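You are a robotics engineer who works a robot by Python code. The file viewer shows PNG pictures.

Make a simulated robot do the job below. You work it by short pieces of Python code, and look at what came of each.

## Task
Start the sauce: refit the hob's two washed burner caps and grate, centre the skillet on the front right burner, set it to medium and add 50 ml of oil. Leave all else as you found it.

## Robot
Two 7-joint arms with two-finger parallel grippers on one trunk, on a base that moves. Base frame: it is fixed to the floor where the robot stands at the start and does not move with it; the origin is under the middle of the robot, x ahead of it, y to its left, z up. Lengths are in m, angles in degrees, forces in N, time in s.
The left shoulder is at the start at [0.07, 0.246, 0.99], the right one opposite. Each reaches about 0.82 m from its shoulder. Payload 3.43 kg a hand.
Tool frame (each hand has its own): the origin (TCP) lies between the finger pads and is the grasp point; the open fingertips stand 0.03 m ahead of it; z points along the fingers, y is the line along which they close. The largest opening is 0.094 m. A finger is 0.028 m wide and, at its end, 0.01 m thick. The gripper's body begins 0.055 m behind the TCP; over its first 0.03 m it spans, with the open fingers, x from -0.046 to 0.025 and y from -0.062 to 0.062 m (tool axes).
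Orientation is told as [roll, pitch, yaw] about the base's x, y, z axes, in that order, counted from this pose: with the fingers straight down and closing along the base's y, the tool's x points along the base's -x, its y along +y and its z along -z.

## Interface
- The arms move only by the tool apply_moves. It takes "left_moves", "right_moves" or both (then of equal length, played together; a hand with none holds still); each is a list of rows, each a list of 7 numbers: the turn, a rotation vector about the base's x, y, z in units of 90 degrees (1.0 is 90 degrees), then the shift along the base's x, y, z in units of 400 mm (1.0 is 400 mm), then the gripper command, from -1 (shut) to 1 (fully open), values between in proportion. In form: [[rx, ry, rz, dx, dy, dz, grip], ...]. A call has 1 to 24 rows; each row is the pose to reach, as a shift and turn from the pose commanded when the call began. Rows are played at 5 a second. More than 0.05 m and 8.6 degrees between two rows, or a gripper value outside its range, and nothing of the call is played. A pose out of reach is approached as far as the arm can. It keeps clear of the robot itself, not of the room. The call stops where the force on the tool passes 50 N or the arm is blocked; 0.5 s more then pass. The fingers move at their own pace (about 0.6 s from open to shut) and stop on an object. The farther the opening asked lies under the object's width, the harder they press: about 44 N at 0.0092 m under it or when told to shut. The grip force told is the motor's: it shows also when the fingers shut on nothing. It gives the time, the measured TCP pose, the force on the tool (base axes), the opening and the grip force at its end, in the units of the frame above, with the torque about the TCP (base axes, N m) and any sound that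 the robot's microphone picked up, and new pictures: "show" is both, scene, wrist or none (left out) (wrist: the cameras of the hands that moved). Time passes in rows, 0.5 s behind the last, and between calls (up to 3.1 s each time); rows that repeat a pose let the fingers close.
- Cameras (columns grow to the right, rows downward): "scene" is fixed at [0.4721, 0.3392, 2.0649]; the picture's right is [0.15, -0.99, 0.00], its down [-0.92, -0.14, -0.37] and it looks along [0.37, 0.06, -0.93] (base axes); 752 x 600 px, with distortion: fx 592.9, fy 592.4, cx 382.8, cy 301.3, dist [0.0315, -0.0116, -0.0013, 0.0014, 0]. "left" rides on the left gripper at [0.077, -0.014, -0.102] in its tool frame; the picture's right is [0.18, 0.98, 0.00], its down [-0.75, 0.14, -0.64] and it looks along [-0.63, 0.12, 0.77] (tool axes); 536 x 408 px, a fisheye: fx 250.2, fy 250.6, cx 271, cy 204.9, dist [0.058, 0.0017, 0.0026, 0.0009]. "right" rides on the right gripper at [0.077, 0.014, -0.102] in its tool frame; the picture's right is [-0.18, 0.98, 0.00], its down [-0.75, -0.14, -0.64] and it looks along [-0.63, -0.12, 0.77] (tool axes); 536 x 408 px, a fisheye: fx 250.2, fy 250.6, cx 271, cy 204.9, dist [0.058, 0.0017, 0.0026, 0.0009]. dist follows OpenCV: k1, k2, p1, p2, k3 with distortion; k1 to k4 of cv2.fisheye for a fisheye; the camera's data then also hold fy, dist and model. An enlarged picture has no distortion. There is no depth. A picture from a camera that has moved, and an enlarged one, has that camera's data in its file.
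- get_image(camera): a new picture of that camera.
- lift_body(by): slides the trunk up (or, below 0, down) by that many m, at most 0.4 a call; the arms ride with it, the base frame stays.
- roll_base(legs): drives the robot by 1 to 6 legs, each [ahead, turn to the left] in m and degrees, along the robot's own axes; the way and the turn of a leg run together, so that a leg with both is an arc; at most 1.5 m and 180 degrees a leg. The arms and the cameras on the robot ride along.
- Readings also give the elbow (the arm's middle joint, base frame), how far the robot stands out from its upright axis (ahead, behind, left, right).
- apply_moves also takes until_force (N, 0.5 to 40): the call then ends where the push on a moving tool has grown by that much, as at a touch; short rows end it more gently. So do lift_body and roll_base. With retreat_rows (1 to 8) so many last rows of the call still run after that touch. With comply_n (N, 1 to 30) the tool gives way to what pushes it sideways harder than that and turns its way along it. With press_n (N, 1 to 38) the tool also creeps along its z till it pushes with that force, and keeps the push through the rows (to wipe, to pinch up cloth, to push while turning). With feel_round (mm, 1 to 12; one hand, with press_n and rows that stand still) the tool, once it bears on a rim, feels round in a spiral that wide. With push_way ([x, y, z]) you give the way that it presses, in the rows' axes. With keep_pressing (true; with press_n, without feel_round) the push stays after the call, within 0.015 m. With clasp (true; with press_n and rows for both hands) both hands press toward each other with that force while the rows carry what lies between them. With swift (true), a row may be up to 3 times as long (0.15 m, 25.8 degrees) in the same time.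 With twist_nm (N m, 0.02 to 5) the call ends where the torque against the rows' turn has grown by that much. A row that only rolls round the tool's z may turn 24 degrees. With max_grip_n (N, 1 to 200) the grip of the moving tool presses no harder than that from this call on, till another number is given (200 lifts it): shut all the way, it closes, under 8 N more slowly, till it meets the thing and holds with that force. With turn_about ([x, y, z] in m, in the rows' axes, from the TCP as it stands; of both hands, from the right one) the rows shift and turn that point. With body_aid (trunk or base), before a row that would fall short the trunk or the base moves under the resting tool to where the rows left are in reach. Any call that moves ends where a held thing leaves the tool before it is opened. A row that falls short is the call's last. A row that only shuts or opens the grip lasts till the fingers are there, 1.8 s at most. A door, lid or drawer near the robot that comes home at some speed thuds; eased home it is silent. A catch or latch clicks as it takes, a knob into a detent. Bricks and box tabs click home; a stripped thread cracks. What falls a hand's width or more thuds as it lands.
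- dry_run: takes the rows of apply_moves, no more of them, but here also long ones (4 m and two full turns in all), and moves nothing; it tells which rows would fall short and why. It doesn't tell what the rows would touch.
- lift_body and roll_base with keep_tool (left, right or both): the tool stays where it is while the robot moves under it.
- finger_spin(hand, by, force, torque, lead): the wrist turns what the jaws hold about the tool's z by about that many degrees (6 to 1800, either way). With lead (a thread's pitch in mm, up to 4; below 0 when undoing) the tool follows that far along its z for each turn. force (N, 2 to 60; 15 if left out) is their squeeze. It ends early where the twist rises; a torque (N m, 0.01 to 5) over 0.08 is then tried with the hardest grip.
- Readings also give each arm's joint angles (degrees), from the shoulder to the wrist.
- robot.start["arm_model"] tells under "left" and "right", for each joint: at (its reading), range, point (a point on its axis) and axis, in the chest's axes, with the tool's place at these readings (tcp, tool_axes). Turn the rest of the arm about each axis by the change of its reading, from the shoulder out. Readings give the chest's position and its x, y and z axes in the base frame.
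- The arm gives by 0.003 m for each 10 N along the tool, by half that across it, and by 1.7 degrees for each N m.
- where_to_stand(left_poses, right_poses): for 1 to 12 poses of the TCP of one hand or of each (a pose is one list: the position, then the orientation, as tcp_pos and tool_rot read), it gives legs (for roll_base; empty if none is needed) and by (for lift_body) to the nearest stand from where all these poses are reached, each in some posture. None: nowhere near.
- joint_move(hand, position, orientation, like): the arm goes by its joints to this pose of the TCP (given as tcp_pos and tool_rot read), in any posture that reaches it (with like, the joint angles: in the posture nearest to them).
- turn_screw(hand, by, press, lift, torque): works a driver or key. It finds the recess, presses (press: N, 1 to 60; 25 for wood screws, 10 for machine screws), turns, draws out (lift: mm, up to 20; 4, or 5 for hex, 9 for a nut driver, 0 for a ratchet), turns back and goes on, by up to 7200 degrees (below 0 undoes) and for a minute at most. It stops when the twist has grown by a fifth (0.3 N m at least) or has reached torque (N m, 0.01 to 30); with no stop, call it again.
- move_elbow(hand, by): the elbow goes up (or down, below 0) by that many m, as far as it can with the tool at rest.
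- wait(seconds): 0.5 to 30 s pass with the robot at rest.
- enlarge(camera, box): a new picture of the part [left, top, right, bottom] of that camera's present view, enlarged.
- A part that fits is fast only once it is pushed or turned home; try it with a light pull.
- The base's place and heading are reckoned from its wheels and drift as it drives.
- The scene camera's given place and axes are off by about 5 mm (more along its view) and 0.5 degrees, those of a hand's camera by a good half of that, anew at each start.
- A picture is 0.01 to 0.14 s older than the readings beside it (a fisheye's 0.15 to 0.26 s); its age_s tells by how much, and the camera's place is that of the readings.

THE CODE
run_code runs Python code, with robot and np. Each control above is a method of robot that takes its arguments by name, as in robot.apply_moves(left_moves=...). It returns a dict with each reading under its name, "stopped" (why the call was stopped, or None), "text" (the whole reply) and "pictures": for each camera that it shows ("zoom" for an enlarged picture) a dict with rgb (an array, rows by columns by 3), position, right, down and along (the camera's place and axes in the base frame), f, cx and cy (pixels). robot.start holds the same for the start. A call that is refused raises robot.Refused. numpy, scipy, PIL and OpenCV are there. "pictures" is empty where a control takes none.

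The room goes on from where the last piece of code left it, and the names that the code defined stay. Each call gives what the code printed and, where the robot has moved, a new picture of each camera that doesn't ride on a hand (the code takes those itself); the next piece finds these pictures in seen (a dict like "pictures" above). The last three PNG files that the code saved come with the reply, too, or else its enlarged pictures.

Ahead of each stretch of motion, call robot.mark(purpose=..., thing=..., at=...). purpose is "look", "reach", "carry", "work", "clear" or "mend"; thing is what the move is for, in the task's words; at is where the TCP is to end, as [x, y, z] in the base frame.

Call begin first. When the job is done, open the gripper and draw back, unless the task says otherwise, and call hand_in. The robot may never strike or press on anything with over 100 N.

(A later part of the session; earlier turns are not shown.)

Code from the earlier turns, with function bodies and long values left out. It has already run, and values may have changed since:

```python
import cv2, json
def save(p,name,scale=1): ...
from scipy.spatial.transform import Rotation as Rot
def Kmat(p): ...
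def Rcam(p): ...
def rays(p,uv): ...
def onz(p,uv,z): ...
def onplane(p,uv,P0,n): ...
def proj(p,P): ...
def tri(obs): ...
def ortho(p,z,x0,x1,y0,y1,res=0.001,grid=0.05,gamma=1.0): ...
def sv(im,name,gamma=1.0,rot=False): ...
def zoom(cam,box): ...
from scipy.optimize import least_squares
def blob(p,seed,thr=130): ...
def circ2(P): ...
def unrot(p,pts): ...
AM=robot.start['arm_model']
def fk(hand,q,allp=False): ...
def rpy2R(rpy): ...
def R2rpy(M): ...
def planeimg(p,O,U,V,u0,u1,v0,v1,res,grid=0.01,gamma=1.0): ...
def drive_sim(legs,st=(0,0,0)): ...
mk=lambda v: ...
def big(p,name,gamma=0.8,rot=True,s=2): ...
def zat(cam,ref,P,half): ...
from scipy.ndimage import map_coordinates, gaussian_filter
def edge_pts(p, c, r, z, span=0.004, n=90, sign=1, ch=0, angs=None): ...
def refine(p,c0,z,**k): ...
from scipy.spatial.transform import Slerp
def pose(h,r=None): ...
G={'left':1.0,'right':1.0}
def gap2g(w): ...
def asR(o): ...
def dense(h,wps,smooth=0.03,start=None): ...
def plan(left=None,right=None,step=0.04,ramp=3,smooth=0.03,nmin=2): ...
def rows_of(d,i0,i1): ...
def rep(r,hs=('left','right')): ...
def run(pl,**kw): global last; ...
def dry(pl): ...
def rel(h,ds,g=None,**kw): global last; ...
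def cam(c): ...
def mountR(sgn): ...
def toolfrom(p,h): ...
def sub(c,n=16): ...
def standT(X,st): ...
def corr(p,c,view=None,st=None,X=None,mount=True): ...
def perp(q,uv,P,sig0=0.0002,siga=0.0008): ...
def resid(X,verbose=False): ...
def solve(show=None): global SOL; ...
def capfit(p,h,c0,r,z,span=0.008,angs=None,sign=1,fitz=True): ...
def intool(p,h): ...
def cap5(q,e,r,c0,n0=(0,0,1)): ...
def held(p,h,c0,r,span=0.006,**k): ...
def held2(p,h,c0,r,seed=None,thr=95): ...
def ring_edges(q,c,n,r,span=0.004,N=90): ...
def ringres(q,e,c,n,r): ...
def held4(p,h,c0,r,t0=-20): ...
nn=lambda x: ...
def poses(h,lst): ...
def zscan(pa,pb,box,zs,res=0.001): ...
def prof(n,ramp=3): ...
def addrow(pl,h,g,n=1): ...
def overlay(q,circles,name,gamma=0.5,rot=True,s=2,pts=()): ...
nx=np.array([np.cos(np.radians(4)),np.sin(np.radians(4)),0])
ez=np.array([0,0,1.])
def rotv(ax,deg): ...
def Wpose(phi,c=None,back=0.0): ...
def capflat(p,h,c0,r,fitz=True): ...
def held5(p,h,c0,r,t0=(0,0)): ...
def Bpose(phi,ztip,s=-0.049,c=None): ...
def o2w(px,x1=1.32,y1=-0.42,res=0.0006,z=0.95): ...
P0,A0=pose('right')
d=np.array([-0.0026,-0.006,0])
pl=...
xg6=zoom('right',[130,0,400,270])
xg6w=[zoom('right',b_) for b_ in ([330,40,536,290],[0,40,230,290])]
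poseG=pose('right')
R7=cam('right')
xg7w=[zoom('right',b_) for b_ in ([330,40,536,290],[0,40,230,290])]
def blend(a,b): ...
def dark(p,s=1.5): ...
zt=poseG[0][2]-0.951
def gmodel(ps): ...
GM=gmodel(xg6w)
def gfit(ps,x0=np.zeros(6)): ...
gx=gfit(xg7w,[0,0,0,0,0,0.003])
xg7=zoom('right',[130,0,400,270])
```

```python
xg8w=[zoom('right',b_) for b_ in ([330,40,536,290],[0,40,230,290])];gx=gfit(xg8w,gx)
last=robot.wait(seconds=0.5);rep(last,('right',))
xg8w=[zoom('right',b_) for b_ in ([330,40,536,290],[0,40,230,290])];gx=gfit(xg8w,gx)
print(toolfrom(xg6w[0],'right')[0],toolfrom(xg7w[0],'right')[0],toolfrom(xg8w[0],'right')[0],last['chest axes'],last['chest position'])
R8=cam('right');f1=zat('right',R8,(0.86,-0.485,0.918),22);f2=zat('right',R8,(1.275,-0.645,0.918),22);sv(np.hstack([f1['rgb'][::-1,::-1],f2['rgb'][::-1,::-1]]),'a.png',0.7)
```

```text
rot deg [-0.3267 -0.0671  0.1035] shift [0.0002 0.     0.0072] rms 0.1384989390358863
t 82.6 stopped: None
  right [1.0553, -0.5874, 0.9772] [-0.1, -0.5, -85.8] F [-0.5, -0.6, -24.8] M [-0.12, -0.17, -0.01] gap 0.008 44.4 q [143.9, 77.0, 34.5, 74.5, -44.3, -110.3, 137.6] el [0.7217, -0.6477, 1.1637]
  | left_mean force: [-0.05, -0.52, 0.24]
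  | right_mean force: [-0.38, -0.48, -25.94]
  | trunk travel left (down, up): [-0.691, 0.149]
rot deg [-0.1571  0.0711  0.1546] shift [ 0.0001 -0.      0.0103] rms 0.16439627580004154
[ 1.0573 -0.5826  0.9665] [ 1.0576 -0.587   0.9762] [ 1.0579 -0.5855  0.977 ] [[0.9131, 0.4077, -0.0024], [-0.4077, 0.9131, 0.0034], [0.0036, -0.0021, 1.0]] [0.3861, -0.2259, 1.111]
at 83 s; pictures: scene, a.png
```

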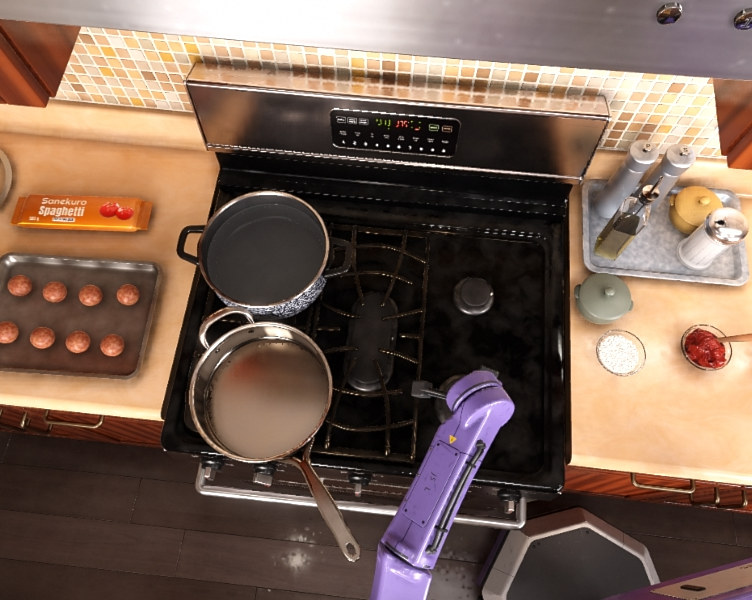

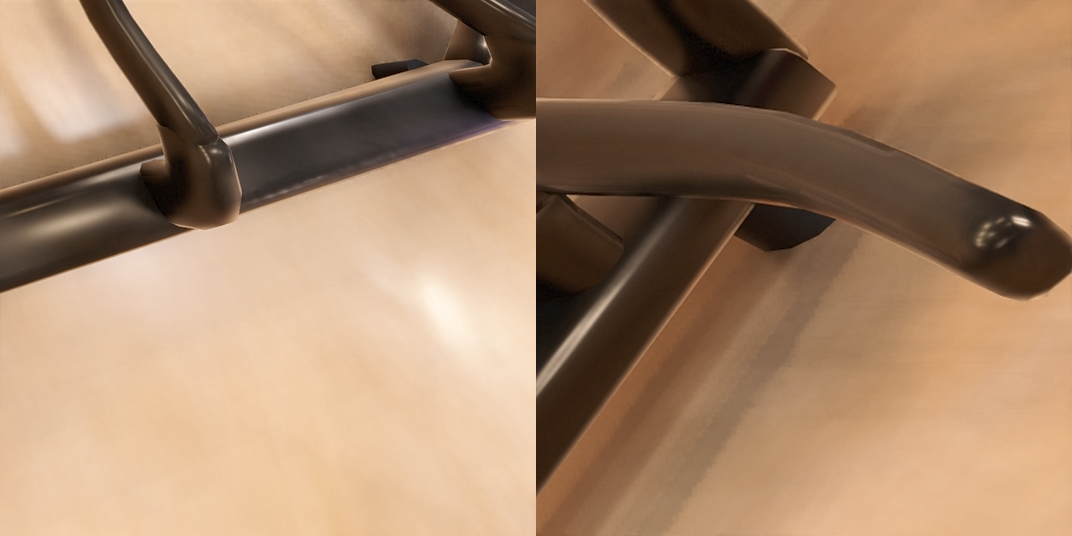

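```python
q=intool(R7,'right');print(onz(q,unrot(R7,np.array([(250,352),(855,285)])/2),-0.055))
print(onplane(q,unrot(R7,np.array([(200,243),(890,188),(190,180),(132,30),(900,155),(940,20)])/2),(0.025,0,0),(1,0,0)))
def ik(h,P,A,chest,hd,q0,wel=None):
    Rz=rotv(ez,hd);Pl=Rz.T@(np.array(P)-chest);Al=Rz.T@A;lo,hi=np.array(AM[h]['range']).T;q0=np.clip(np.array(q0,float),lo+1,hi-1)
    def f(q):
        p,a,pts=fk(h,q,True);return np.r_[(p-Pl)*1000,Rot.from_matrix(a@Al.T).as_rotvec()*300,(q-q0)*0.01]
    s=least_squares(f,q0,bounds=(lo,hi),max_nfev=60);p,a,pts=fk(h,s.x,True)
    return s.x,np.linalg.norm(s.fun[:6]),pts@Rz.T+chest
gx_=np.array([np.cos(np.radians(4.5)),np.sin(np.radians(4.5)),0]);gy_=np.array([-gx_[1],gx_[0],0])
def Gpose(B,yaw=4.5,tilt=0,lean=48,zb=0.014):
    A=rotv(ez,yaw)@rotv([0,1,0],-(lean+tilt))@rpy2R([0,0,-90]);return np.array(B)-A@[0,0,zb],A
def track(h,seq,q0):
    q=np.array(q0,float);prev=None
    for P,A,cz,hd in seq:
        n=1 if prev is None else 6
        for i in range(1,n+1):
            if prev is None: a=(P,A,cz,hd)
            else:
                f=i/n;a=(prev[0]+(P-prev[0])*f,Slerp([0,1],Rot.from_matrix([prev[1],A]))(f).as_matrix(),prev[2]+(cz-prev[2])*f,prev[3]+(hd-prev[3])*f)
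            q,err,pts=ik(h,a[0],a[1],np.array([0.383,-0.2255,a[2]]),a[3],q)
        prev=(P,A,cz,hd);print(np.round(P,3),'err %.1f'%err,q.round(0),'el',pts[3].round(3),'wr',pts[5].round(3))
    return q
B0=np.array([1.052,-0.584,0.951])
seq=[(*Gpose(B0,lean=0),1.11,24),(*Gpose(B0),1.11,24),(*Gpose(B0+[-0.03,0,0.09],tilt=15),1.11,24),(*Gpose(B0+[-0.03,0,0.19],tilt=15),1.21,24),(*Gpose([1.0,-0.56,1.20],15,15),1.21,24),(*Gpose([0.98,-0.30,1.20],70,15),1.21,24),(*Gpose([0.93,-0.26,1.20],100,15),1.21,24),(*Gpose([0.73,0.2,1.20],154,15),1.21,78),(*Gpose([0.85,0.21,1.05],184,15),1.21,78),(*Gpose([0.85,0.21,0.94],184,0),1.21,78)]
track('right',seq,last['right_joint angles']);
```

```text
[[ 0.0217  0.0497 -0.055 ]
 [ 0.0224 -0.0519 -0.055 ]]
[[ 0.025   0.0475 -0.0755]
 [ 0.025  -0.0463 -0.076 ]
 [ 0.025   0.0455 -0.0833]
 [ 0.025   0.046  -0.0999]
 [ 0.025  -0.0455 -0.0815]
 [ 0.025  -0.0437 -0.1012]]
[ 1.052 -0.584  0.965] err 0.0 [ 142.   77.   34.   75.  -45. -108.  136.] el [ 0.723 -0.649  1.158] wr [ 1.052 -0.584  1.155]
[ 1.042 -0.585  0.96 ] err 0.0 [ 150.  125.   49.  113. -104.  -78.  127.] el [ 0.596 -0.673  0.971] wr [ 0.901 -0.596  1.088]
[ 1.01  -0.585  1.047] err 0.0 [ 151.  134.   60.  125. -106.  -77.  124.] el [ 0.571 -0.66   0.944] wr [ 0.841 -0.598  1.134]
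[ 1.01  -0.585  1.147] err 0.0 [ 151.  134.   60.  125. -106.  -77.  124.] el [ 0.571 -0.66   1.044] wr [ 0.841 -0.598  1.234]
[ 0.988 -0.563  1.206] err 0.0 [152. 129.  68. 125. -87. -85. 120.] el [ 0.586 -0.671  1.065] wr [ 0.824 -0.607  1.293]
[ 0.976 -0.312  1.206] err 0.0 [163.  98.  35. 116. -46. -60.  78.] el [ 0.68  -0.679  1.181] wr [ 0.918 -0.471  1.293]
[ 0.932 -0.272  1.206] err 0.0 [155.  79.  33. 106.  -3. -72.  42.] el [ 0.709 -0.658  1.262] wr [ 0.962 -0.439  1.293]
[0.741 0.195 1.206] err 0.0 [151.  79.  37. 106.  -4. -71.  42.] el [ 0.925 -0.213  1.262] wr [0.893 0.12  1.293]
[0.862 0.211 1.056] err 0.0 [ 105.   52.   44.   52.   41. -128.   16.] el [ 0.89  -0.066  1.241] wr [1.031 0.223 1.143]
[0.86  0.211 0.949] err 0.0 [ 102.   50.   38.   57.   19. -102.   -4.] el [ 0.886 -0.056  1.227] wr [1.001 0.221 1.076]
at 83 s; pictures: none, as the robot has not moved
```

```python
robot.mark(purpose='mend',thing='grate',at=[1.042,-0.582,0.96])
rows=[[0,0,0,0,0,-0.006/0.4,-1.0],[0,0,0,0,0,-0.0105/0.4,-1.0],[0,0,0,0,0,-0.012/0.4,gap2g(0.017)],[0,0,0,0,0,-0.018/0.4,gap2g(0.017)],[0,0,0,0,0,-0.02/0.4,gap2g(0.017)]]
last=robot.apply_moves(right_moves=rows);G['right']=gap2g(0.017);rep(last,('right',))
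last=robot.lift_body(by=0.12,keep_tool='right');rep(last)
xg9w=[zoom('right',b_) for b_ in ([330,40,536,290],[0,40,230,290])];gx=gfit(xg9w,np.zeros(6))
xg9=zoom('right',[130,0,400,270]);sv(xg9,'a.png',0.7,True)
```

```text
t 83.9 stopped: None
  right [1.0516, -0.5834, 0.9684] [0.1, -0.2, -85.7] F [0.7, 0.8, 0.4] M [0.01, 0.0, 0.0] gap 0.0169 0.0 q [143.1, 77.7, 33.9, 75.2, -45.2, -108.0, 136.6] el [0.7232, -0.649, 1.1617]
  | right joints allow a turn about the tool's z of: [100.0, -310.0]
  | trunk travel left (down, up): [-0.691, 0.149]
t 86.3 stopped: None
  left [0.7013, 0.2296, 1.1582] [13.4, 0.0, -105.9] F [-0.3, -0.2, 0.2] M [0.04, -0.02, -0.01] gap 0.094 0.2 q [114.6, 71.6, 81.4, 113.2, -44.1, -105.5, -54.4] el [0.3373, 0.3162, 1.2761]
  right [1.0509, -0.5842, 0.9666] [0.1, -0.2, -85.7] F [0.3, 0.5, -0.8] M [-0.03, -0.03, 0.02] gap 0.0169 0.1 q [124.8, 76.3, 33.8, 74.0, -51.5, -84.4, 125.7] el [0.7363, -0.6369, 1.2594]
  | trunk travel left (down, up): [-0.811, 0.029]
rot deg [ 0.1586 -0.0637  0.2483] shift [-0.004   0.0031  0.0009] rms 0.11393515001573164
at 86 s; pictures: scene, a.png
```

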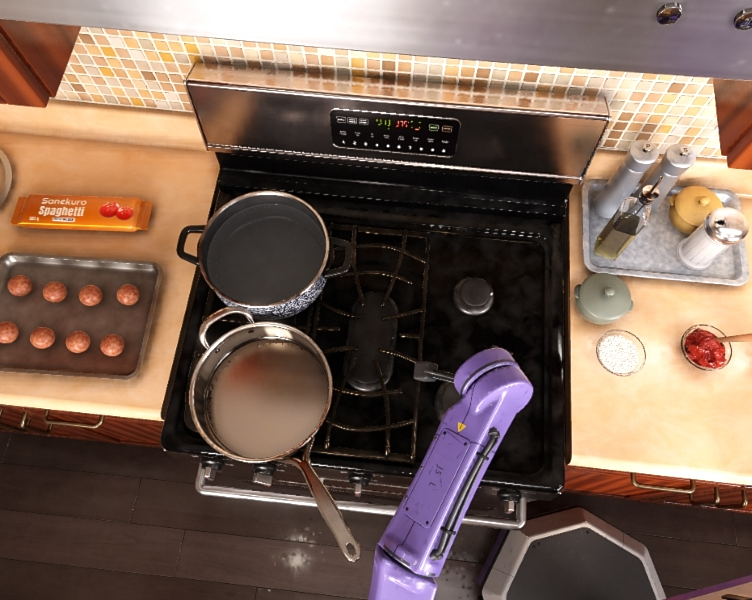

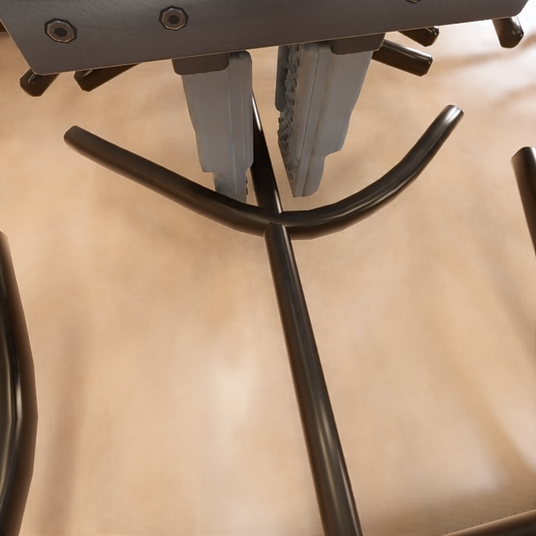

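```python
P0,A0=pose('right');B0=P0+A0@[-0.001,0.0031,0.0166];print(B0)
lst=[]
for ln,sh in ((2,-0.002),(7,-0.003),(15,-0.003),(23,-0.003),(31,-0.003),(38,-0.003),(43,-0.003),(46,-0.002),(47.5,-0.0005)):
    P,A=Gpose(B0+gy_*sh,lean=ln,zb=0.0145);lst.append((P,A,gap2g(0.02)))
pl=poses('right',lst);dry(pl);r=run(pl,until_force=10)
xg10=zoom('right',[130,0,400,270]);sv(xg10,'a.png',0.7,True);R9=cam('right');big(R9,'b.png')
```

```text
[ 1.0541 -0.585   0.95  ]
rows 9 every row is in reach
rows 9
t 88.7 stopped: None
  right [1.0438, -0.5883, 0.9602] [47.5, 0.1, -85.8] F [0.4, -6.9, -2.1] M [-0.06, 0.06, -0.2] gap 0.0199 0.1 q [134.1, 120.1, 39.1, 106.5, -118.8, -47.8, 128.1] el [0.5842, -0.6907, 1.1269]
  | right joints allow a turn about the tool's z of: [60.0, -360.0]
  | trunk travel left (down, up): [-0.811, 0.029]
at 89 s; pictures: scene, a.png, b.png
```

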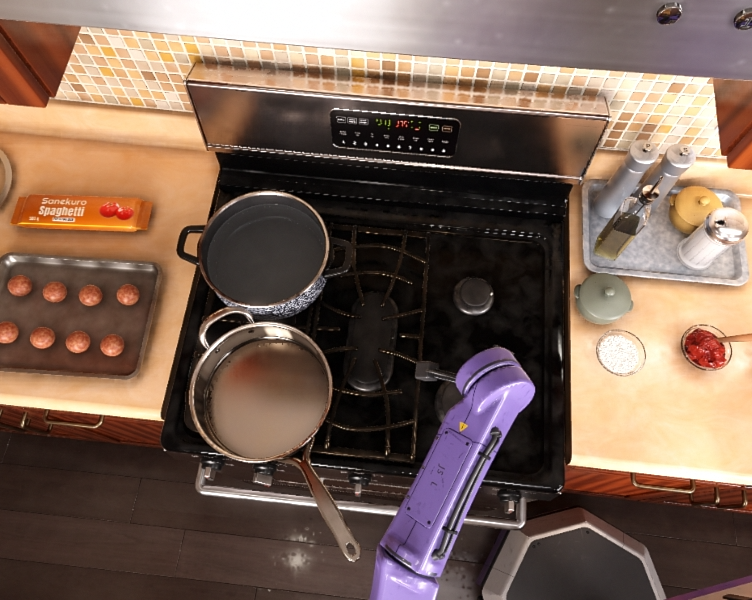

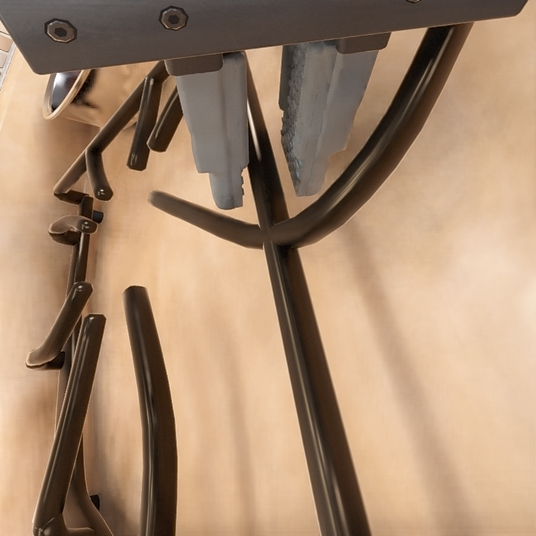

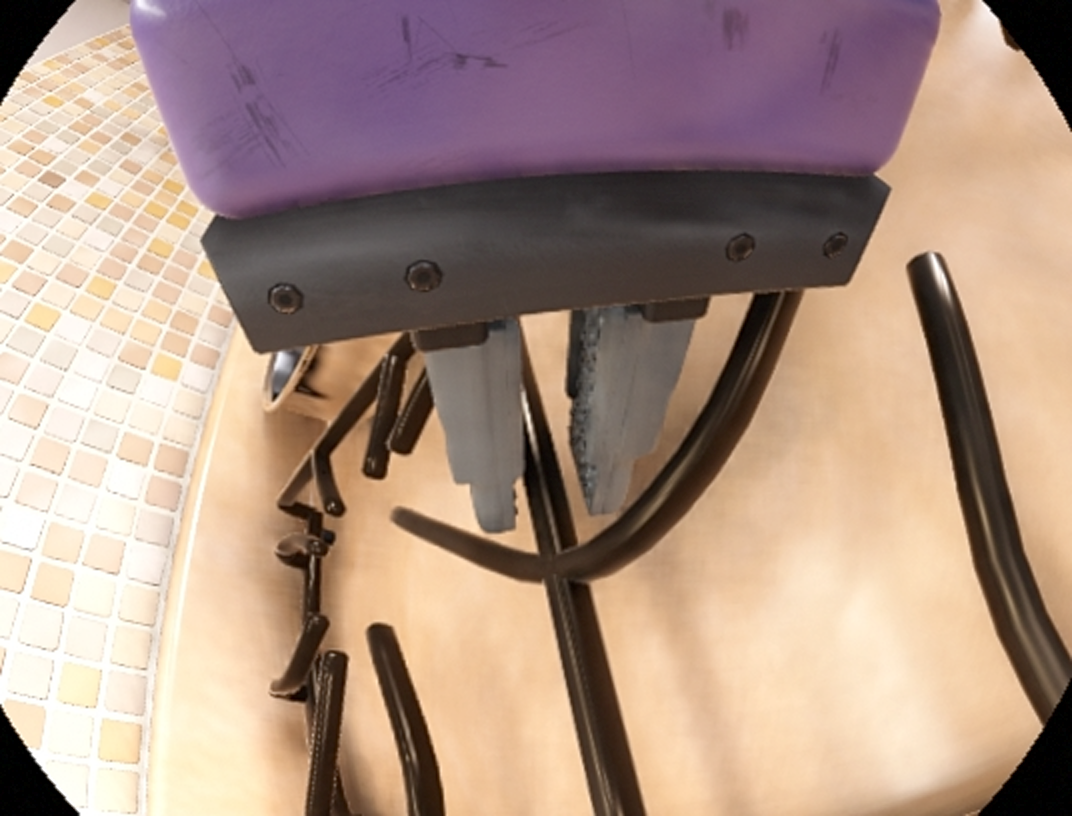

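```python
r=rel('right',[(0,0,0)],g=-1.0)
boxesG=([300,40,500,260],[60,40,300,290])
def gpics(): return [zoom('right',b_) for b_ in boxesG]
def gfit2(ps,x0):
    x=np.array(x0,float);qs=[intool(p,'right') for p in ps];c=np.array([0,0,zt]);sel=[]
    P=np.vstack([g[0] for g in GM])
    for q in qs:
        X=Rot.from_rotvec(x[:3]).apply(P-c)+c+x[3:];uv=proj(q,X)
        sel.append((uv.min(1)>15)&(uv.max(1)<520)&((X[:,0]>0.03)|((P[:,1]>0.06)&(X[:,0]>-0.04))))
    for s in (6,3,2):
        ms=[dark(p,s) for p in ps];refs=[]
        for p,(Pp,_) in zip(xg6w,GM):
            uv=proj(intool(p,'right'),Pp);refs.append(map_coordinates(dark(p,s),[uv[:,1],uv[:,0]],order=1))
        rf=np.concatenate(refs)
        def f(x):
            o=[]
            for q,m,k in zip(qs,ms,sel):
                uv=proj(q,Rot.from_rotvec(x[:3]).apply(P[k]-c)+c+x[3:]);o.append(map_coordinates(m,[uv[:,1],uv[:,0]],order=1,mode='nearest')-rf[k])
            return np.concatenate(o)
        s_=least_squares(f,x,x_scale=[.01]*3+[.001]*3,jac='3-point',loss='soft_l1',f_scale=0.2);x=s_.x
    print('rot deg',np.degrees(x[:3]),'shift',x[3:],'rms',np.sqrt((s_.fun**2).mean()));return x
gA=zoom('right',[130,0,430,270]);poseH=pose('right')
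robot.mark(purpose='carry',thing='grate',at=[0.86,0.21,0.95])
Pc,Ac=Gpose(B0+gy_*-0.0005,lean=47.5,zb=0.0145)
def gmove(lst,start,**kw):
    pl={'right':dict(P=np.array([l[0] for l in lst]),A=np.array([l[1] for l in lst]),g=np.array([-1.0]*len(lst)),P0=start[0],A0=start[1])};return run(pl,**kw)
lst=[Gpose(B0+gy_*-0.001+[0,0,dz],lean=47.5,tilt=t,zb=0.0145) for dz,t in ((0.004,0),(0.009,0.3),(0.015,1.3),(0.022,2.5),(0.026,3))]
r=gmove(lst,(Pc,Ac));cmdR=lst[-1]
gB=zoom('right',[130,0,430,270]);sv(cv2.resize(blend(gA,gB),None,fx=2,fy=2),'a.png',0.7)
```

```text
t 89.2 stopped: None
  right [1.0454, -0.5872, 0.9623] [47.9, 0.1, -85.8] F [4.0, -7.5, 3.0] M [0.12, 0.06, -0.23] gap 0.0104 43.9 q [134.2, 120.0, 39.2, 106.5, -118.9, -47.8, 128.2] el [0.5826, -0.6913, 1.1227]
  | left_mean force: [-0.13, -0.23, 0.07]
  | right_mean force: [2.48, -6.94, 1.07]
  | right joints allow a turn about the tool's z of: [60.0, -360.0]
  | trunk travel left (down, up): [-0.811, 0.029]
rows 5
t 92.7 stopped: None
  right [1.0424, -0.5856, 0.986] [49.8, -0.1, -85.4] F [-0.5, 0.6, -29.8] M [-0.36, 0.46, 0.02] gap 0.0105 43.9 q [132.5, 122.4, 44.2, 110.5, -118.2, -50.0, 127.7] el [0.5745, -0.6934, 1.1198]
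  | right joints allow a turn about the tool's z of: [60.0, -360.0]
  | trunk travel left (down, up): [-0.811, 0.029]
at 93 s; pictures: scene, a.png
```

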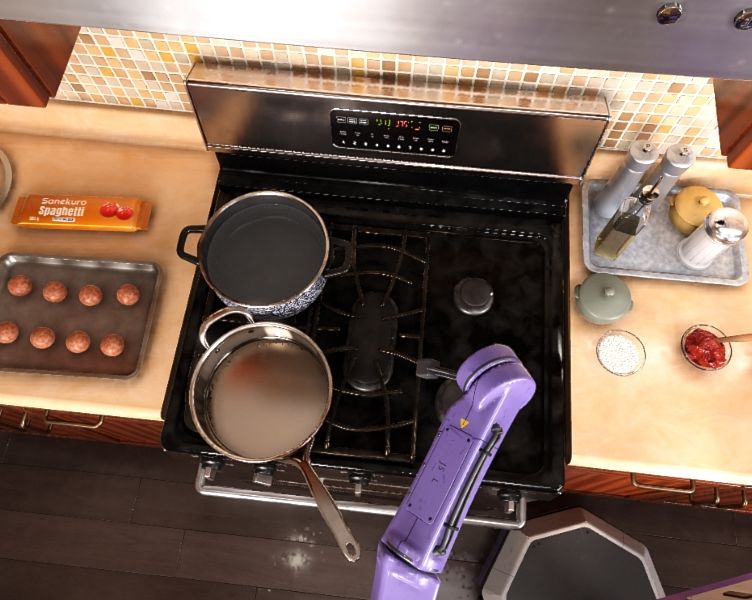

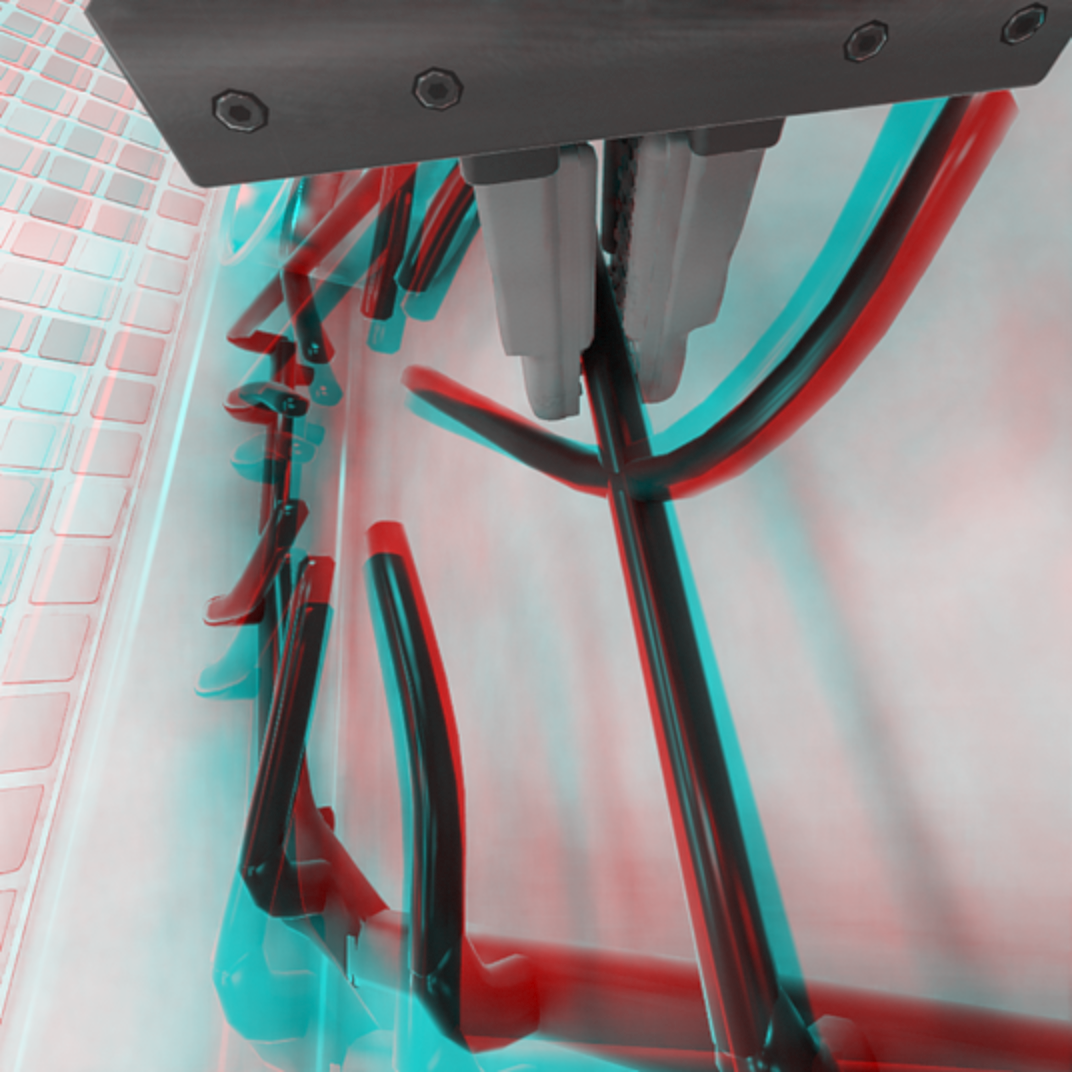

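```python
def gfit3(p,x0,show=None):
    # fit by hand-independent dark mask, features on the outer half and far side
    return gfit2([p],x0)
xA=gfit3(gA,np.r_[np.radians([47.9,0,0]),-0.002,0,-0.002])
RB=Rot.from_rotvec([0,np.radians(-7),0])*Rot.from_rotvec(xA[:3])
xB=gfit3(gB,np.r_[RB.as_rotvec(),xA[3:]])
print('rel',np.degrees((Rot.from_rotvec(xB[:3])*Rot.from_rotvec(xA[:3]).inv()).as_rotvec()))
def gworld(x,ps,Pm):
    P,A=ps;c=np.array([0,0,zt]);return (Rot.from_rotvec(x[:3]).apply(np.array(Pm)-c)+c+x[3:])@A.T+P
A_g=poseG[1];P_g=poseG[0]
feetW=np.array([[0.87,-0.483,0.9144],[0.82,-0.665,0.9144],[1.285,-0.64,0.9144],[1.24,-0.455,0.9144]]);feetM=(feetW-P_g)@A_g
cornW=np.array([[0.80,-0.478,0.925],[0.815,-0.71,0.925],[1.30,-0.67,0.925],[1.28,-0.437,0.925]]);cornM=(cornW-P_g)@A_g
print(gworld(xA,poseH,feetM));print(gworld(xB,pose('right'),feetM));print(gworld(xB,pose('right'),cornM))
R10=cam('right');big(R10,'a.png')
q=intool(gB,'right');Pm=np.vstack([g[0] for g in GM])[::6];c=np.array([0,0,zt]);overlay(q,[],'b.png',0.7,pts=Rot.from_rotvec(xB[:3]).apply(Pm-c)+c+xB[3:])
```

```text
rot deg [42.7662  1.7764 -0.0683] shift [-0.002  -0.0033  0.0077] rms 0.4189861170048503
rot deg [41.2103 -6.7002  2.9722] shift [-0.0029 -0.0034  0.0121] rms 0.41202493114423755
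rel [-1.4626 -8.8134 -0.231 ]
[[ 0.879  -0.4871  0.896 ]
 [ 0.8308 -0.6691  0.884 ]
 [ 1.2938 -0.6419  0.9253]
 [ 1.2474 -0.4573  0.9292]]
[[ 0.8953 -0.4736  0.8946]
 [ 0.8283 -0.6501  0.8972]
 [ 1.2882 -0.6662  0.9688]
 [ 1.262  -0.4784  0.9511]]
[[ 0.8254 -0.4617  0.8938]
 [ 0.8174 -0.6936  0.9095]
 [ 1.2984 -0.6965  0.9833]
 [ 1.3015 -0.4633  0.9668]]
at 93 s; pictures: a.png, b.png
```

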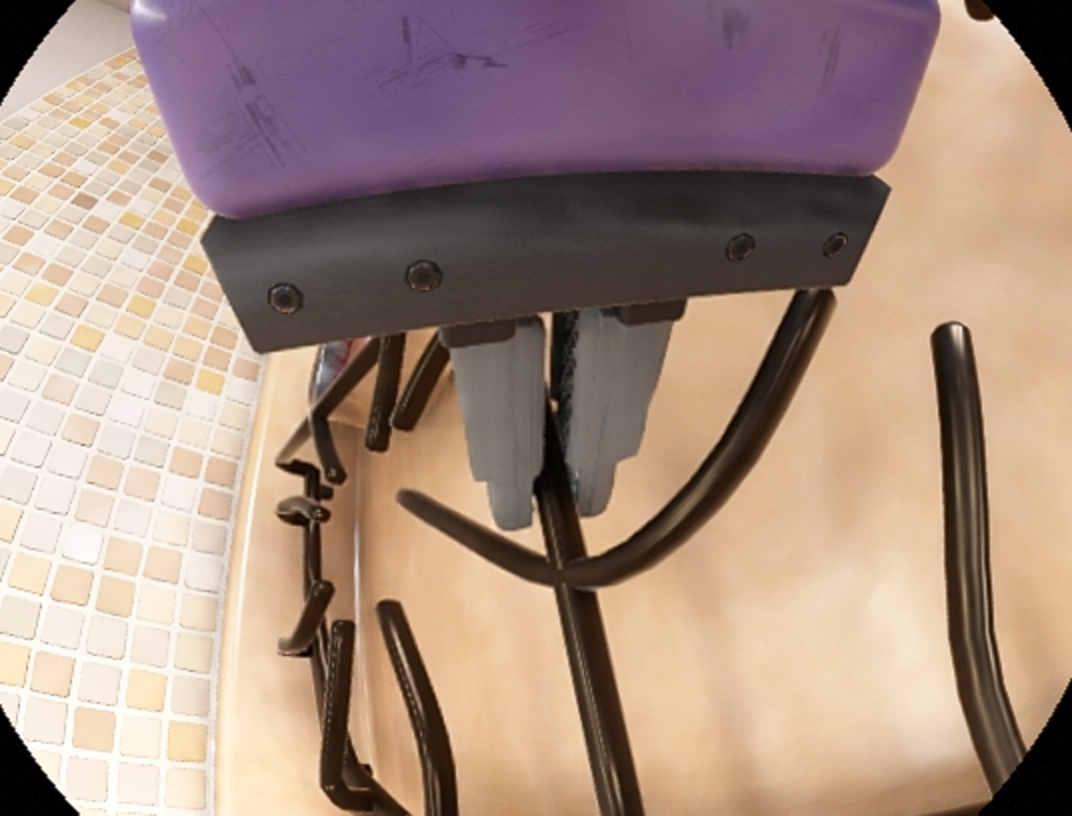

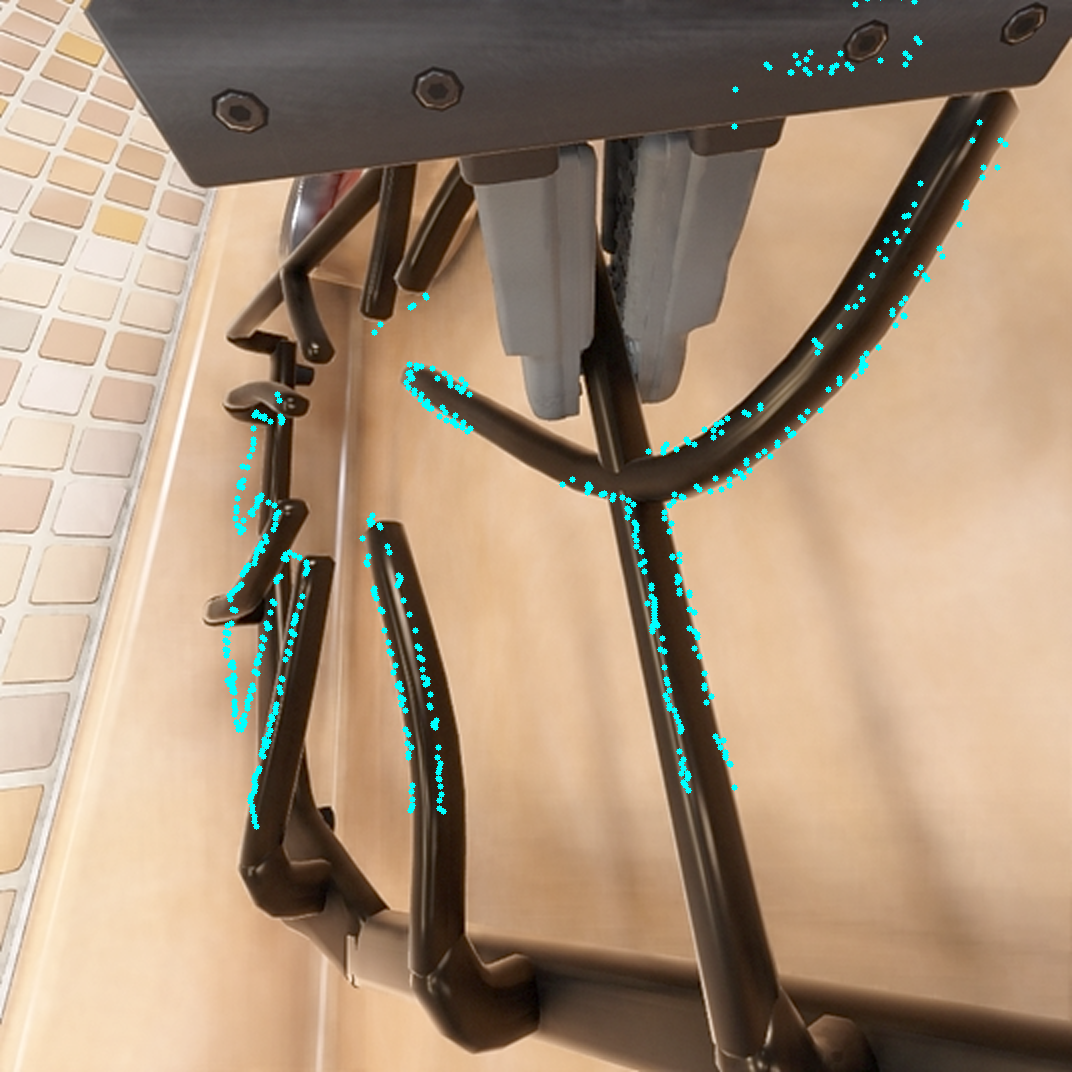

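```python
qA=corr(gA,'right');qB=corr(gB,'right')
fa=np.array([(413,395),(383,557),(315,607),(387,345),(322,393),(205,682),(632,473)])/2;fb=np.array([(413,377),(385,528),(316,562),(377,311),(317,351),(212,609),(632,478)])/2
XA=onz(qA,unrot(gA,fa),0.952);print(XA)
XN=onz(corr(R9,'right'),unrot(R9,[(925/2,262/2)]),0.952);print(XN)
PA,AA=toolfrom(gA,'right');PB,AB=toolfrom(gB,'right')
cbar=onz(qA,unrot(gA,np.array([(660,600),(775,1000)])/2),0.951);print('bar',cbar,np.degrees(np.arctan2(*(cbar[1]-cbar[0])[[1,0]])))
def pnp(obs,c):
    def f(x):
        return np.concatenate([perp(q,[uv],Rot.from_rotvec(x[:3]).apply(X-c)+c+x[3:]) for q,uv,X in obs])
    s=least_squares(f,np.zeros(6),x_scale=[.01]*3+[.001]*3,loss='soft_l1',f_scale=3);return s.x,np.sqrt((s.fun**2).mean())
Bg=np.r_[(PA+AA@[0,0,0.0145])[:2],0.951];print('Bg',Bg,PA+AA@[0,0,0.0145])
x,rms=pnp([(qB,u,X) for u,X in zip(unrot(gB,fb),XA)]+[(corr(R10,'right'),unrot(R10,(950/2,333/2)),XN)],Bg);print(np.degrees(x[:3]),x[3:],rms)
Rg=Rot.from_rotvec(x[:3]).as_matrix();print('feet',(feetW-Bg)@Rg.T+Bg+x[3:]);print('bar in tool',AA.T@(Bg-PA),AB.T@(Bg+x[3:]-PB),'rel rot',np.degrees(Rot.from_matrix(AB.T@Rg@AA).as_rotvec()))
```

```text
[[ 1.1344 -0.6002  0.952 ]
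 [ 1.1485 -0.5586  0.952 ]
 [ 1.1884 -0.5543  0.952 ]
 [ 1.1515 -0.6258  0.952 ]
 [ 1.2002 -0.6294  0.952 ]
 [ 1.2767 -0.547   0.952 ]
 [ 1.0564 -0.5507  0.952 ]]
[ 0.9557 -0.5703  0.952 ]
bar [[ 1.0564 -0.5295  0.951 ]
 [ 1.0506 -0.4848  0.951 ]] 97.39091021652247
Bg [ 1.0585 -0.5854  0.951 ] [ 1.0585 -0.5854  0.9524]
[-5.4832 -3.5512 -6.1249] [-0.0012  0.0018  0.0211] 2.162756029447422
feet [[ 0.8835 -0.4663  0.9137]
 [ 0.814  -0.6413  0.9271]
 [ 1.2782 -0.6647  0.9559]
 [ 1.2538 -0.4769  0.9359]]
bar in tool [-0.     -0.001   0.0154] [ 0.0004 -0.0019  0.0181] rel rot [-1.1718 -8.546   0.0494]
at 93 s; pictures: none, as the robot has not moved
```

```python
Gw=Rg@rotv(ez,4.8);Bw=Bg+x[3:];Rhg=AB.T@Gw;Phg=AB.T@(Bw-PB)
def Gori(yaw,tilt,roll=0): return rotv(ez,yaw)@rotv([0,1,0],-tilt)@rotv([1,0,0],roll)
def Gtool(B,yaw,tilt,roll=0):
    A=Gori(yaw,tilt,roll)@Rhg.T;return np.array(B)-A@Phg,A
def Gstate(ps=None):
    P,A=ps or pose('right');e=Rot.from_matrix(A@Rhg).as_euler('ZYX',degrees=True);return P+A@Phg,e*[1,-1,1]
print(Gstate())
l=np.linspace(-0.253,0.24,20);w=np.linspace(-0.108,0.125,10)
GP=np.array([(a,b,c) for a in l for b in w for c in (0.006,-0.037) if c>0 or abs(a+0.006)>0.24 or b>0.1])
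CYL={'jar':(0.92,-0.392,0.048,1.075),'jug':(1.04,-0.805,0.07,1.08),'can':(1.22,-0.76,0.045,1.03),'sugar':(1.14,-0.225,0.045,1.05),'bottle':(1.12,-0.035,0.036,1.19),'millP':(1.235,-0.04,0.03,1.12),'millS':(1.24,-0.11,0.03,1.12),'green':(0.99,-0.02,0.06,1.0),'pot':(0.96,0.65,0.17,1.12),'pan':(0.68,0.60,0.13,1.015),'h1':(0.44,0.385,0.02,1.06),'h2':(0.5,0.44,0.02,1.05),'salt':(0.885,-0.06,0.05,0.96),'paste':(0.92,-0.24,0.05,0.97)}
def dcyl(X,c):
    dr=np.hypot(X[:,0]-c[0],X[:,1]-c[1])-c[2];dz=X[:,2]-c[3];return np.where((dr<0)&(dz<0),np.maximum(dr,dz),np.hypot(np.maximum(dr,0),np.maximum(dz,0)))
def droom(X,rad=0):
    o={k:(dcyl(X,c)-rad).min() for k,c in CYL.items()}
    s=(X[:,0]-0.975)*nx[0]+(X[:,1]+0.015)*nx[1];t=-(X[:,0]-0.975)*nx[1]+(X[:,1]+0.015)*nx[0]
    o['cab']=(np.sqrt(np.maximum(-s,0)**2+np.maximum(1.40-X[:,2],0)**2+np.maximum(t,0)**2)-rad).min()
    o['wall']=(0.30-s-rad).min();o['guard']=(np.sqrt(np.maximum(0.19-s,0)**2+np.maximum(X[:,2]-1.2,0)**2+np.maximum(0.04-t,0)**2)-rad).min()
    k=sorted(o,key=o.get)[:2];return ' '.join('%s %.3f'%(i,o[i]) for i in k)
def dseg(X,a,b):
    t=np.clip((X-a)@(b-a)/((b-a)@(b-a)),0,1);return np.linalg.norm(X-a-t[:,None]*(b-a),axis=1).min()
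def gcheck(keys,q0,cz=1.23,n=3):
    q=np.array(q0,float);K=np.array(keys,float)
    for i in range(len(K)-1):
        for f in np.arange(1,n+1)/n:
            k=K[i]+(K[i+1]-K[i])*f;P,A=Gtool(k[:3],*k[3:6]);q,err,pts=ik('right',P,A,np.array([0.383,-0.2255,cz]),k[6],q);X=GP@Gori(*k[3:6]).T+k[:3]
            arm=np.vstack([np.linspace(pts[3],pts[5],6),pts[6]])
            print(k.round(2),'e%.0f'%err,q.round(0),'el',pts[3].round(2),'fore %.3f up %.3f col %.2f zmin %.3f'%(dseg(X,pts[3],pts[5])-0.055,dseg(X,pts[1],pts[3])-0.065,np.hypot(X[:,0]-.383,X[:,1]+.2255).min(),X[:,2].min()),'|',droom(X),'| arm',droom(arm,0.06))
Bn,en=Gstate()
keys=[[*Bn,*en,24],[1.03,-0.585,1.085,8,27,0,24],[1.0,-0.56,1.16,25,27,0,24],[0.93,-0.46,1.235,62,27,0,24],[0.92,-0.33,1.25,95,27,0,24],[0.89,0.0,1.25,122,27,0,51],[0.783,0.1475,1.25,149,27,0,78],[0.84,0.21,1.17,184,27,0,78],[0.85,0.21,0.945,184,0,0,78]]
gcheck(keys,last['right_joint angles'])
```

```text
(array([ 1.0549, -0.5842,  0.9728]), array([-1.1122,  3.3451, -5.6393]))
[ 1.05 -0.58  1.01  1.93 11.23 -3.76 24.  ] e0 [ 131.  128.   49.  114. -116.  -43.  118.] el [ 0.55 -0.69  1.11] fore 0.082 up 0.223 col 0.48 zmin 0.917 | wall 0.020 jar 0.023 | arm jug 0.105 jar 0.105
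[ 1.04 -0.58  1.05  4.96 19.12 -1.88 24.  ] e0 [ 128.  132.   55.  117. -109.  -36.  106.] el [ 0.52 -0.68  1.11] fore 0.082 up 0.245 col 0.48 zmin 0.926 | jar 0.030 wall 0.037 | arm jug 0.107 jar 0.120
[ 1.03 -0.58  1.08  8.   27.    0.   24.  ] e0 [129. 136.  58. 118. -95. -31.  88.] el [ 0.51 -0.68  1.1 ] fore 0.081 up 0.257 col 0.48 zmin 0.937 | jar 0.034 jug 0.041 | arm jug 0.110 jar 0.137
[ 1.02 -0.58  1.11 13.67 27.    0.   24.  ] e0 [130. 137.  63. 118. -81. -39.  79.] el [ 0.51 -0.68  1.1 ] fore 0.081 up 0.228 col 0.48 zmin 0.962 | jar 0.030 wall 0.049 | arm jug 0.119 jar 0.151
[ 1.01 -0.57  1.14 19.33 27.    0.   24.  ] e0 [131. 136.  67. 118. -70. -47.  75.] el [ 0.51 -0.68  1.1 ] fore 0.081 up 0.198 col 0.48 zmin 0.987 | jar 0.024 wall 0.053 | arm jug 0.129 jar 0.166
[ 1.   -0.56  1.16 25.   27.    0.   24.  ] e0 [132. 135.  70. 117. -60. -55.  73.] el [ 0.52 -0.68  1.1 ] fore 0.081 up 0.170 col 0.48 zmin 1.012 | jar 0.034 wall 0.059 | arm jug 0.143 cab 0.181
[ 0.98 -0.53  1.18 37.33 27.    0.   24.  ] e0 [134. 132.  72. 116. -46. -66.  69.] el [ 0.53 -0.68  1.1 ] fore 0.078 up 0.132 col 0.48 zmin 1.037 | jar 0.058 wall 0.082 | arm cab 0.163 jug 0.165
[ 0.95 -0.49  1.21 49.67 27.    0.   24.  ] e0 [135. 128.  74. 115. -34. -76.  68.] el [ 0.55 -0.69  1.11] fore 0.063 up 0.104 col 0.48 zmin 1.062 | cab 0.076 jar 0.090 | arm cab 0.142 jug 0.189
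[ 0.93 -0.46  1.24 62.   27.    0.   24.  ] e0 [136. 122.  74. 113. -22. -84.  68.] el [ 0.57 -0.69  1.13] fore 0.047 up 0.084 col 0.47 zmin 1.087 | cab 0.051 jug 0.088 | arm cab 0.120 jar 0.201
[ 0.93 -0.42  1.24 73.   27.    0.   24.  ] e0 [138. 115.  68. 111. -14. -86.  64.] el [ 0.61 -0.7   1.15] fore 0.050 up 0.091 col 0.45 zmin 1.092 | cab 0.046 jug 0.102 | arm cab 0.096 jar 0.182
[ 0.92 -0.37  1.25 84.   27.    0.   24.  ] e0 [138. 105.  62. 107.  -5. -88.  57.] el [ 0.64 -0.69  1.18] fore 0.059 up 0.105 col 0.43 zmin 1.097 | cab 0.041 jar 0.126 | arm cab 0.065 jar 0.169
[ 0.92 -0.33  1.25 95.   27.    0.   24.  ] e0 [136.  93.  58. 102.   6. -90.  49.] el [ 0.68 -0.68  1.23] fore 0.074 up 0.126 col 0.40 zmin 1.102 | cab 0.036 jar 0.103 | arm cab 0.040 jar 0.163
[  0.91  -0.22   1.25 104.    27.     0.    33.  ] e0 [136.  93.  58. 107.   3. -83.  48.] el [ 0.75 -0.63  1.23] fore 0.081 up 0.125 col 0.39 zmin 1.102 | jar 0.027 cab 0.046 | arm cab 0.032 jar 0.149
[  0.9   -0.11   1.25 113.    27.     0.    42.  ] e0 [134.  88.  57. 107.   3. -78.  45.] el [ 0.82 -0.55  1.24] fore 0.081 up 0.135 col 0.40 zmin 1.102 | jar 0.029 sugar 0.057 | arm cab 0.031 jar 0.135
[  0.89   0.     1.25 122.    27.     0.    51.  ] e0 [131.  80.  57. 101.   8. -76.  40.] el [ 0.88 -0.45  1.27] fore 0.081 up 0.154 col 0.42 zmin 1.102 | bottle 0.033 sugar 0.087 | arm cab 0.031 bottle 0.098
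[  0.85   0.05   1.25 131.    27.     0.    60.  ] e0 [133.  86.  58. 103.   6. -80.  44.] el [ 0.9  -0.39  1.25] fore 0.081 up 0.142 col 0.41 zmin 1.102 | bottle 0.003 green 0.102 | arm cab 0.031 bottle 0.087
[  0.82   0.1    1.25 140.    27.     0.    69.  ] e0 [134.  90.  59. 103.   5. -84.  47.] el [ 0.92 -0.33  1.24] fore 0.081 up 0.133 col 0.40 zmin 1.102 | bottle 0.053 guard 0.099 | arm cab 0.031 bottle 0.094
[  0.78   0.15   1.25 149.    27.     0.    78.  ] e0 [134.  93.  60. 102.   6. -89.  49.] el [ 0.93 -0.25  1.23] fore 0.074 up 0.126 col 0.40 zmin 1.102 | green 0.102 bottle 0.119 | arm cab 0.051 bottle 0.100
[  0.8    0.17   1.22 160.67  27.     0.    78.  ] e0 [ 126.   80.   58.   86.   23. -106.   40.] el [ 0.93 -0.2   1.26] fore 0.081 up 0.159 col 0.39 zmin 1.076 | green 0.076 guard 0.098 | arm cab 0.067 bottle 0.085
[  0.82   0.19   1.2  172.33  27.     0.    78.  ] e0 [ 114.   65.   59.   67.   41. -129.   40.] el [ 0.91 -0.13  1.28] fore 0.076 up 0.149 col 0.37 zmin 1.049 | green 0.049 bottle 0.078 | arm cab 0.075 guard 0.082
[  0.84   0.21   1.17 184.    27.     0.    78.  ] e10 [ 106.   50.   54.   45.   74. -164.   57.] el [ 0.88 -0.05  1.27] fore 0.057 up 0.104 col 0.38 zmin 1.022 | green 0.074 guard 0.081 | arm guard 0.062 cab 0.094
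[  0.84   0.21   1.1  184.    18.     0.    78.  ] e0 [ 101.   47.   51.   42.   57. -153.   38.] el [ 0.87 -0.04  1.25] fore 0.081 up 0.128 col 0.37 zmin 0.982 | green 0.056 guard 0.063 | arm guard 0.060 cab 0.119
[  0.85   0.21   1.02 184.     9.     0.    78.  ] e0 [  98.   46.   47.   44.   35. -133.   17.] el [ 0.87 -0.03  1.24] fore 0.081 up 0.180 col 0.37 zmin 0.944 | guard 0.052 green 0.055 | arm guard 0.073 bottle 0.127
[  0.85   0.21   0.94 184.     0.     0.    78.  ] e0 [  94.   44.   44.   45.   21. -116.    3.] el [ 0.87 -0.03  1.22] fore 0.081 up 0.231 col 0.38 zmin 0.908 | guard 0.046 green 0.054 | arm guard 0.090 green 0.117
at 93 s; pictures: none, as the robot has not moved
```

```python
keys=[[*Bn,*en,24],[1.03,-0.585,1.085,8,27,0,24],[1.0,-0.55,1.165,27,27,0,24],[0.93,-0.43,1.24,62,27,0,24],[0.881,-0.269,1.255,95,27,0,24],[0.828,0.0015,1.255,127,27,0,56],[0.640,0.203,1.255,159,27,0,88],[0.82,0.21,1.12,184,27,0,88],[0.86,0.21,1.045,184,25,0,88],[0.85,0.21,0.94,184,0,0,88]]
gcheck(keys,last['right_joint angles'],n=2)
```

```text
[ 1.04 -0.58  1.03  3.44 15.17 -2.82 24.  ] e0 [ 130.  130.   52.  115. -113.  -40.  112.] el [ 0.53 -0.69  1.11] fore 0.082 up 0.234 col 0.48 zmin 0.921 | jar 0.027 wall 0.028 | arm jug 0.106 jar 0.112
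[ 1.03 -0.58  1.08  8.   27.    0.   24.  ] e0 [131. 137.  58. 118. -95. -33.  88.] el [ 0.51 -0.67  1.09] fore 0.081 up 0.255 col 0.48 zmin 0.937 | jar 0.034 jug 0.041 | arm jug 0.110 jar 0.137
[ 1.02 -0.57  1.12 17.5  27.    0.   24.  ] e0 [133. 137.  64. 118. -75. -45.  77.] el [ 0.51 -0.67  1.09] fore 0.081 up 0.207 col 0.48 zmin 0.977 | jar 0.024 wall 0.049 | arm jug 0.126 jar 0.157
[ 1.   -0.55  1.16 27.   27.    0.   24.  ] e0 [134. 134.  69. 117. -60. -57.  73.] el [ 0.53 -0.68  1.1 ] fore 0.081 up 0.163 col 0.48 zmin 1.017 | jar 0.033 wall 0.058 | arm jug 0.148 cab 0.175
[ 0.97 -0.49  1.2  44.5  27.    0.   24.  ] e0 [136. 129.  71. 117. -42. -70.  71.] el [ 0.55 -0.69  1.11] fore 0.069 up 0.113 col 0.47 zmin 1.055 | jar 0.073 cab 0.083 | arm cab 0.147 jar 0.183
[ 0.93 -0.43  1.24 62.   27.    0.   24.  ] e0 [139. 121.  71. 117. -26. -80.  71.] el [ 0.58 -0.69  1.13] fore 0.053 up 0.082 col 0.45 zmin 1.092 | cab 0.046 jug 0.110 | arm cab 0.115 jar 0.188
[ 0.91 -0.35  1.25 78.5  27.    0.   24.  ] e0 [141. 110.  63. 117. -16. -78.  63.] el [ 0.63 -0.69  1.16] fore 0.063 up 0.090 col 0.41 zmin 1.100 | cab 0.038 jar 0.121 | arm cab 0.089 jar 0.164
[ 0.88 -0.27  1.25 95.   27.    0.   24.  ] e0 [137.  92.  57. 114.  -1. -75.  49.] el [ 0.68 -0.68  1.23] fore 0.081 up 0.117 col 0.37 zmin 1.107 | cab 0.032 jar 0.047 | arm cab 0.056 jar 0.164
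[  0.85  -0.13   1.25 111.    27.     0.    40.  ] e0 [138.  95.  59. 118.  -3. -74.  52.] el [ 0.79 -0.58  1.22] fore 0.081 up 0.106 col 0.35 zmin 1.107 | jar 0.033 sugar 0.100 | arm cab 0.035 jar 0.131
[  0.83   0.     1.25 127.    27.     0.    56.  ] e0 [137.  92.  58. 114.  -1. -75.  49.] el [ 0.88 -0.45  1.23] fore 0.081 up 0.117 col 0.37 zmin 1.107 | bottle 0.067 green 0.113 | arm cab 0.027 jar 0.097
[  0.73   0.1    1.25 143.    27.     0.    72.  ] e0 [138.  95.  59. 118.  -3. -74.  52.] el [ 0.92 -0.31  1.22] fore 0.081 up 0.106 col 0.35 zmin 1.107 | green 0.108 bottle 0.127 | arm cab 0.050 jar 0.087
[  0.64   0.2    1.25 159.    27.     0.    88.  ] e0 [137.  92.  58. 114.  -1. -75.  49.] el [ 0.92 -0.15  1.23] fore 0.081 up 0.118 col 0.37 zmin 1.107 | salt 0.163 green 0.175 | arm cab 0.102 bottle 0.135
[  0.73   0.21   1.19 171.5   27.     0.    88.  ] e0 [ 129.   86.   52.   92.   20. -105.   37.] el [ 0.92 -0.13  1.24] fore 0.081 up 0.165 col 0.36 zmin 1.040 | green 0.058 salt 0.104 | arm cab 0.105 bottle 0.112
[  0.82   0.21   1.12 184.    27.     0.    88.  ] e0 [ 110.   70.   50.   61.   51. -146.   38.] el [ 0.9  -0.05  1.25] fore 0.081 up 0.131 col 0.37 zmin 0.972 | green 0.057 guard 0.101 | arm guard 0.072 cab 0.105
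[  0.84   0.21   1.08 184.    26.     0.    88.  ] e0 [ 103.   66.   49.   53.   56. -152.   36.] el [ 0.89 -0.03  1.24] fore 0.081 up 0.128 col 0.38 zmin 0.938 | green 0.055 guard 0.079 | arm guard 0.053 bottle 0.111
[  0.86   0.21   1.04 184.    25.     0.    88.  ] e0 [  94.   61.   50.   41.   67. -162.   38.] el [ 0.88 -0.01  1.22] fore 0.081 up 0.119 col 0.39 zmin 0.905 | green 0.054 guard 0.057 | arm guard 0.034 bottle 0.118
[  0.86   0.21   0.99 184.    12.5    0.    88.  ] e0 [  97.   64.   47.   50.   32. -131.   12.] el [ 0.89 -0.02  1.23] fore 0.081 up 0.188 col 0.38 zmin 0.902 | guard 0.046 green 0.054 | arm guard 0.058 bottle 0.119
[  0.85   0.21   0.94 184.     0.     0.    88.  ] e0 [  99.   65.   45.   60.    9. -110.    3.] el [ 0.89 -0.03  1.23] fore 0.081 up 0.244 col 0.38 zmin 0.903 | guard 0.046 green 0.054 | arm guard 0.090 green 0.115
at 93 s; pictures: none, as the robot has not moved
```

```python
pl=plan(right=[Gtool([1.044,-0.585,1.018],2.5,14,-3.2),Gtool([1.03,-0.585,1.085],8,27,0)],step=0.028,ramp=2,smooth=0.03);dry(pl);run(pl)
gC=zoom('right',[130,0,430,270]);sv(cv2.resize(blend(gB,gC),None,fx=2,fy=2),'a.png',0.7);print(Gstate())
```

```text
rows 8 every row is in reach
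rows 8
t 94.8 stopped: None
  right [1.0163, -0.5923, 1.0906] [74.0, 2.6, -74.7] F [-0.5, -0.3, -31.5] M [-0.63, 0.48, -0.01] gap 0.0102 43.8 q [123.8, 134.8, 60.4, 118.5, -96.7, -27.2, 90.4] el [0.5057, -0.6857, 1.1149]
  | right joints allow a turn about the tool's z of: [80.0, -330.0]
  | trunk travel left (down, up): [-0.811, 0.029]
(array([ 1.0324, -0.5871,  1.0838]), array([ 7.5387, 27.0823, -0.0008]))
at 95 s; pictures: scene, a.png
```

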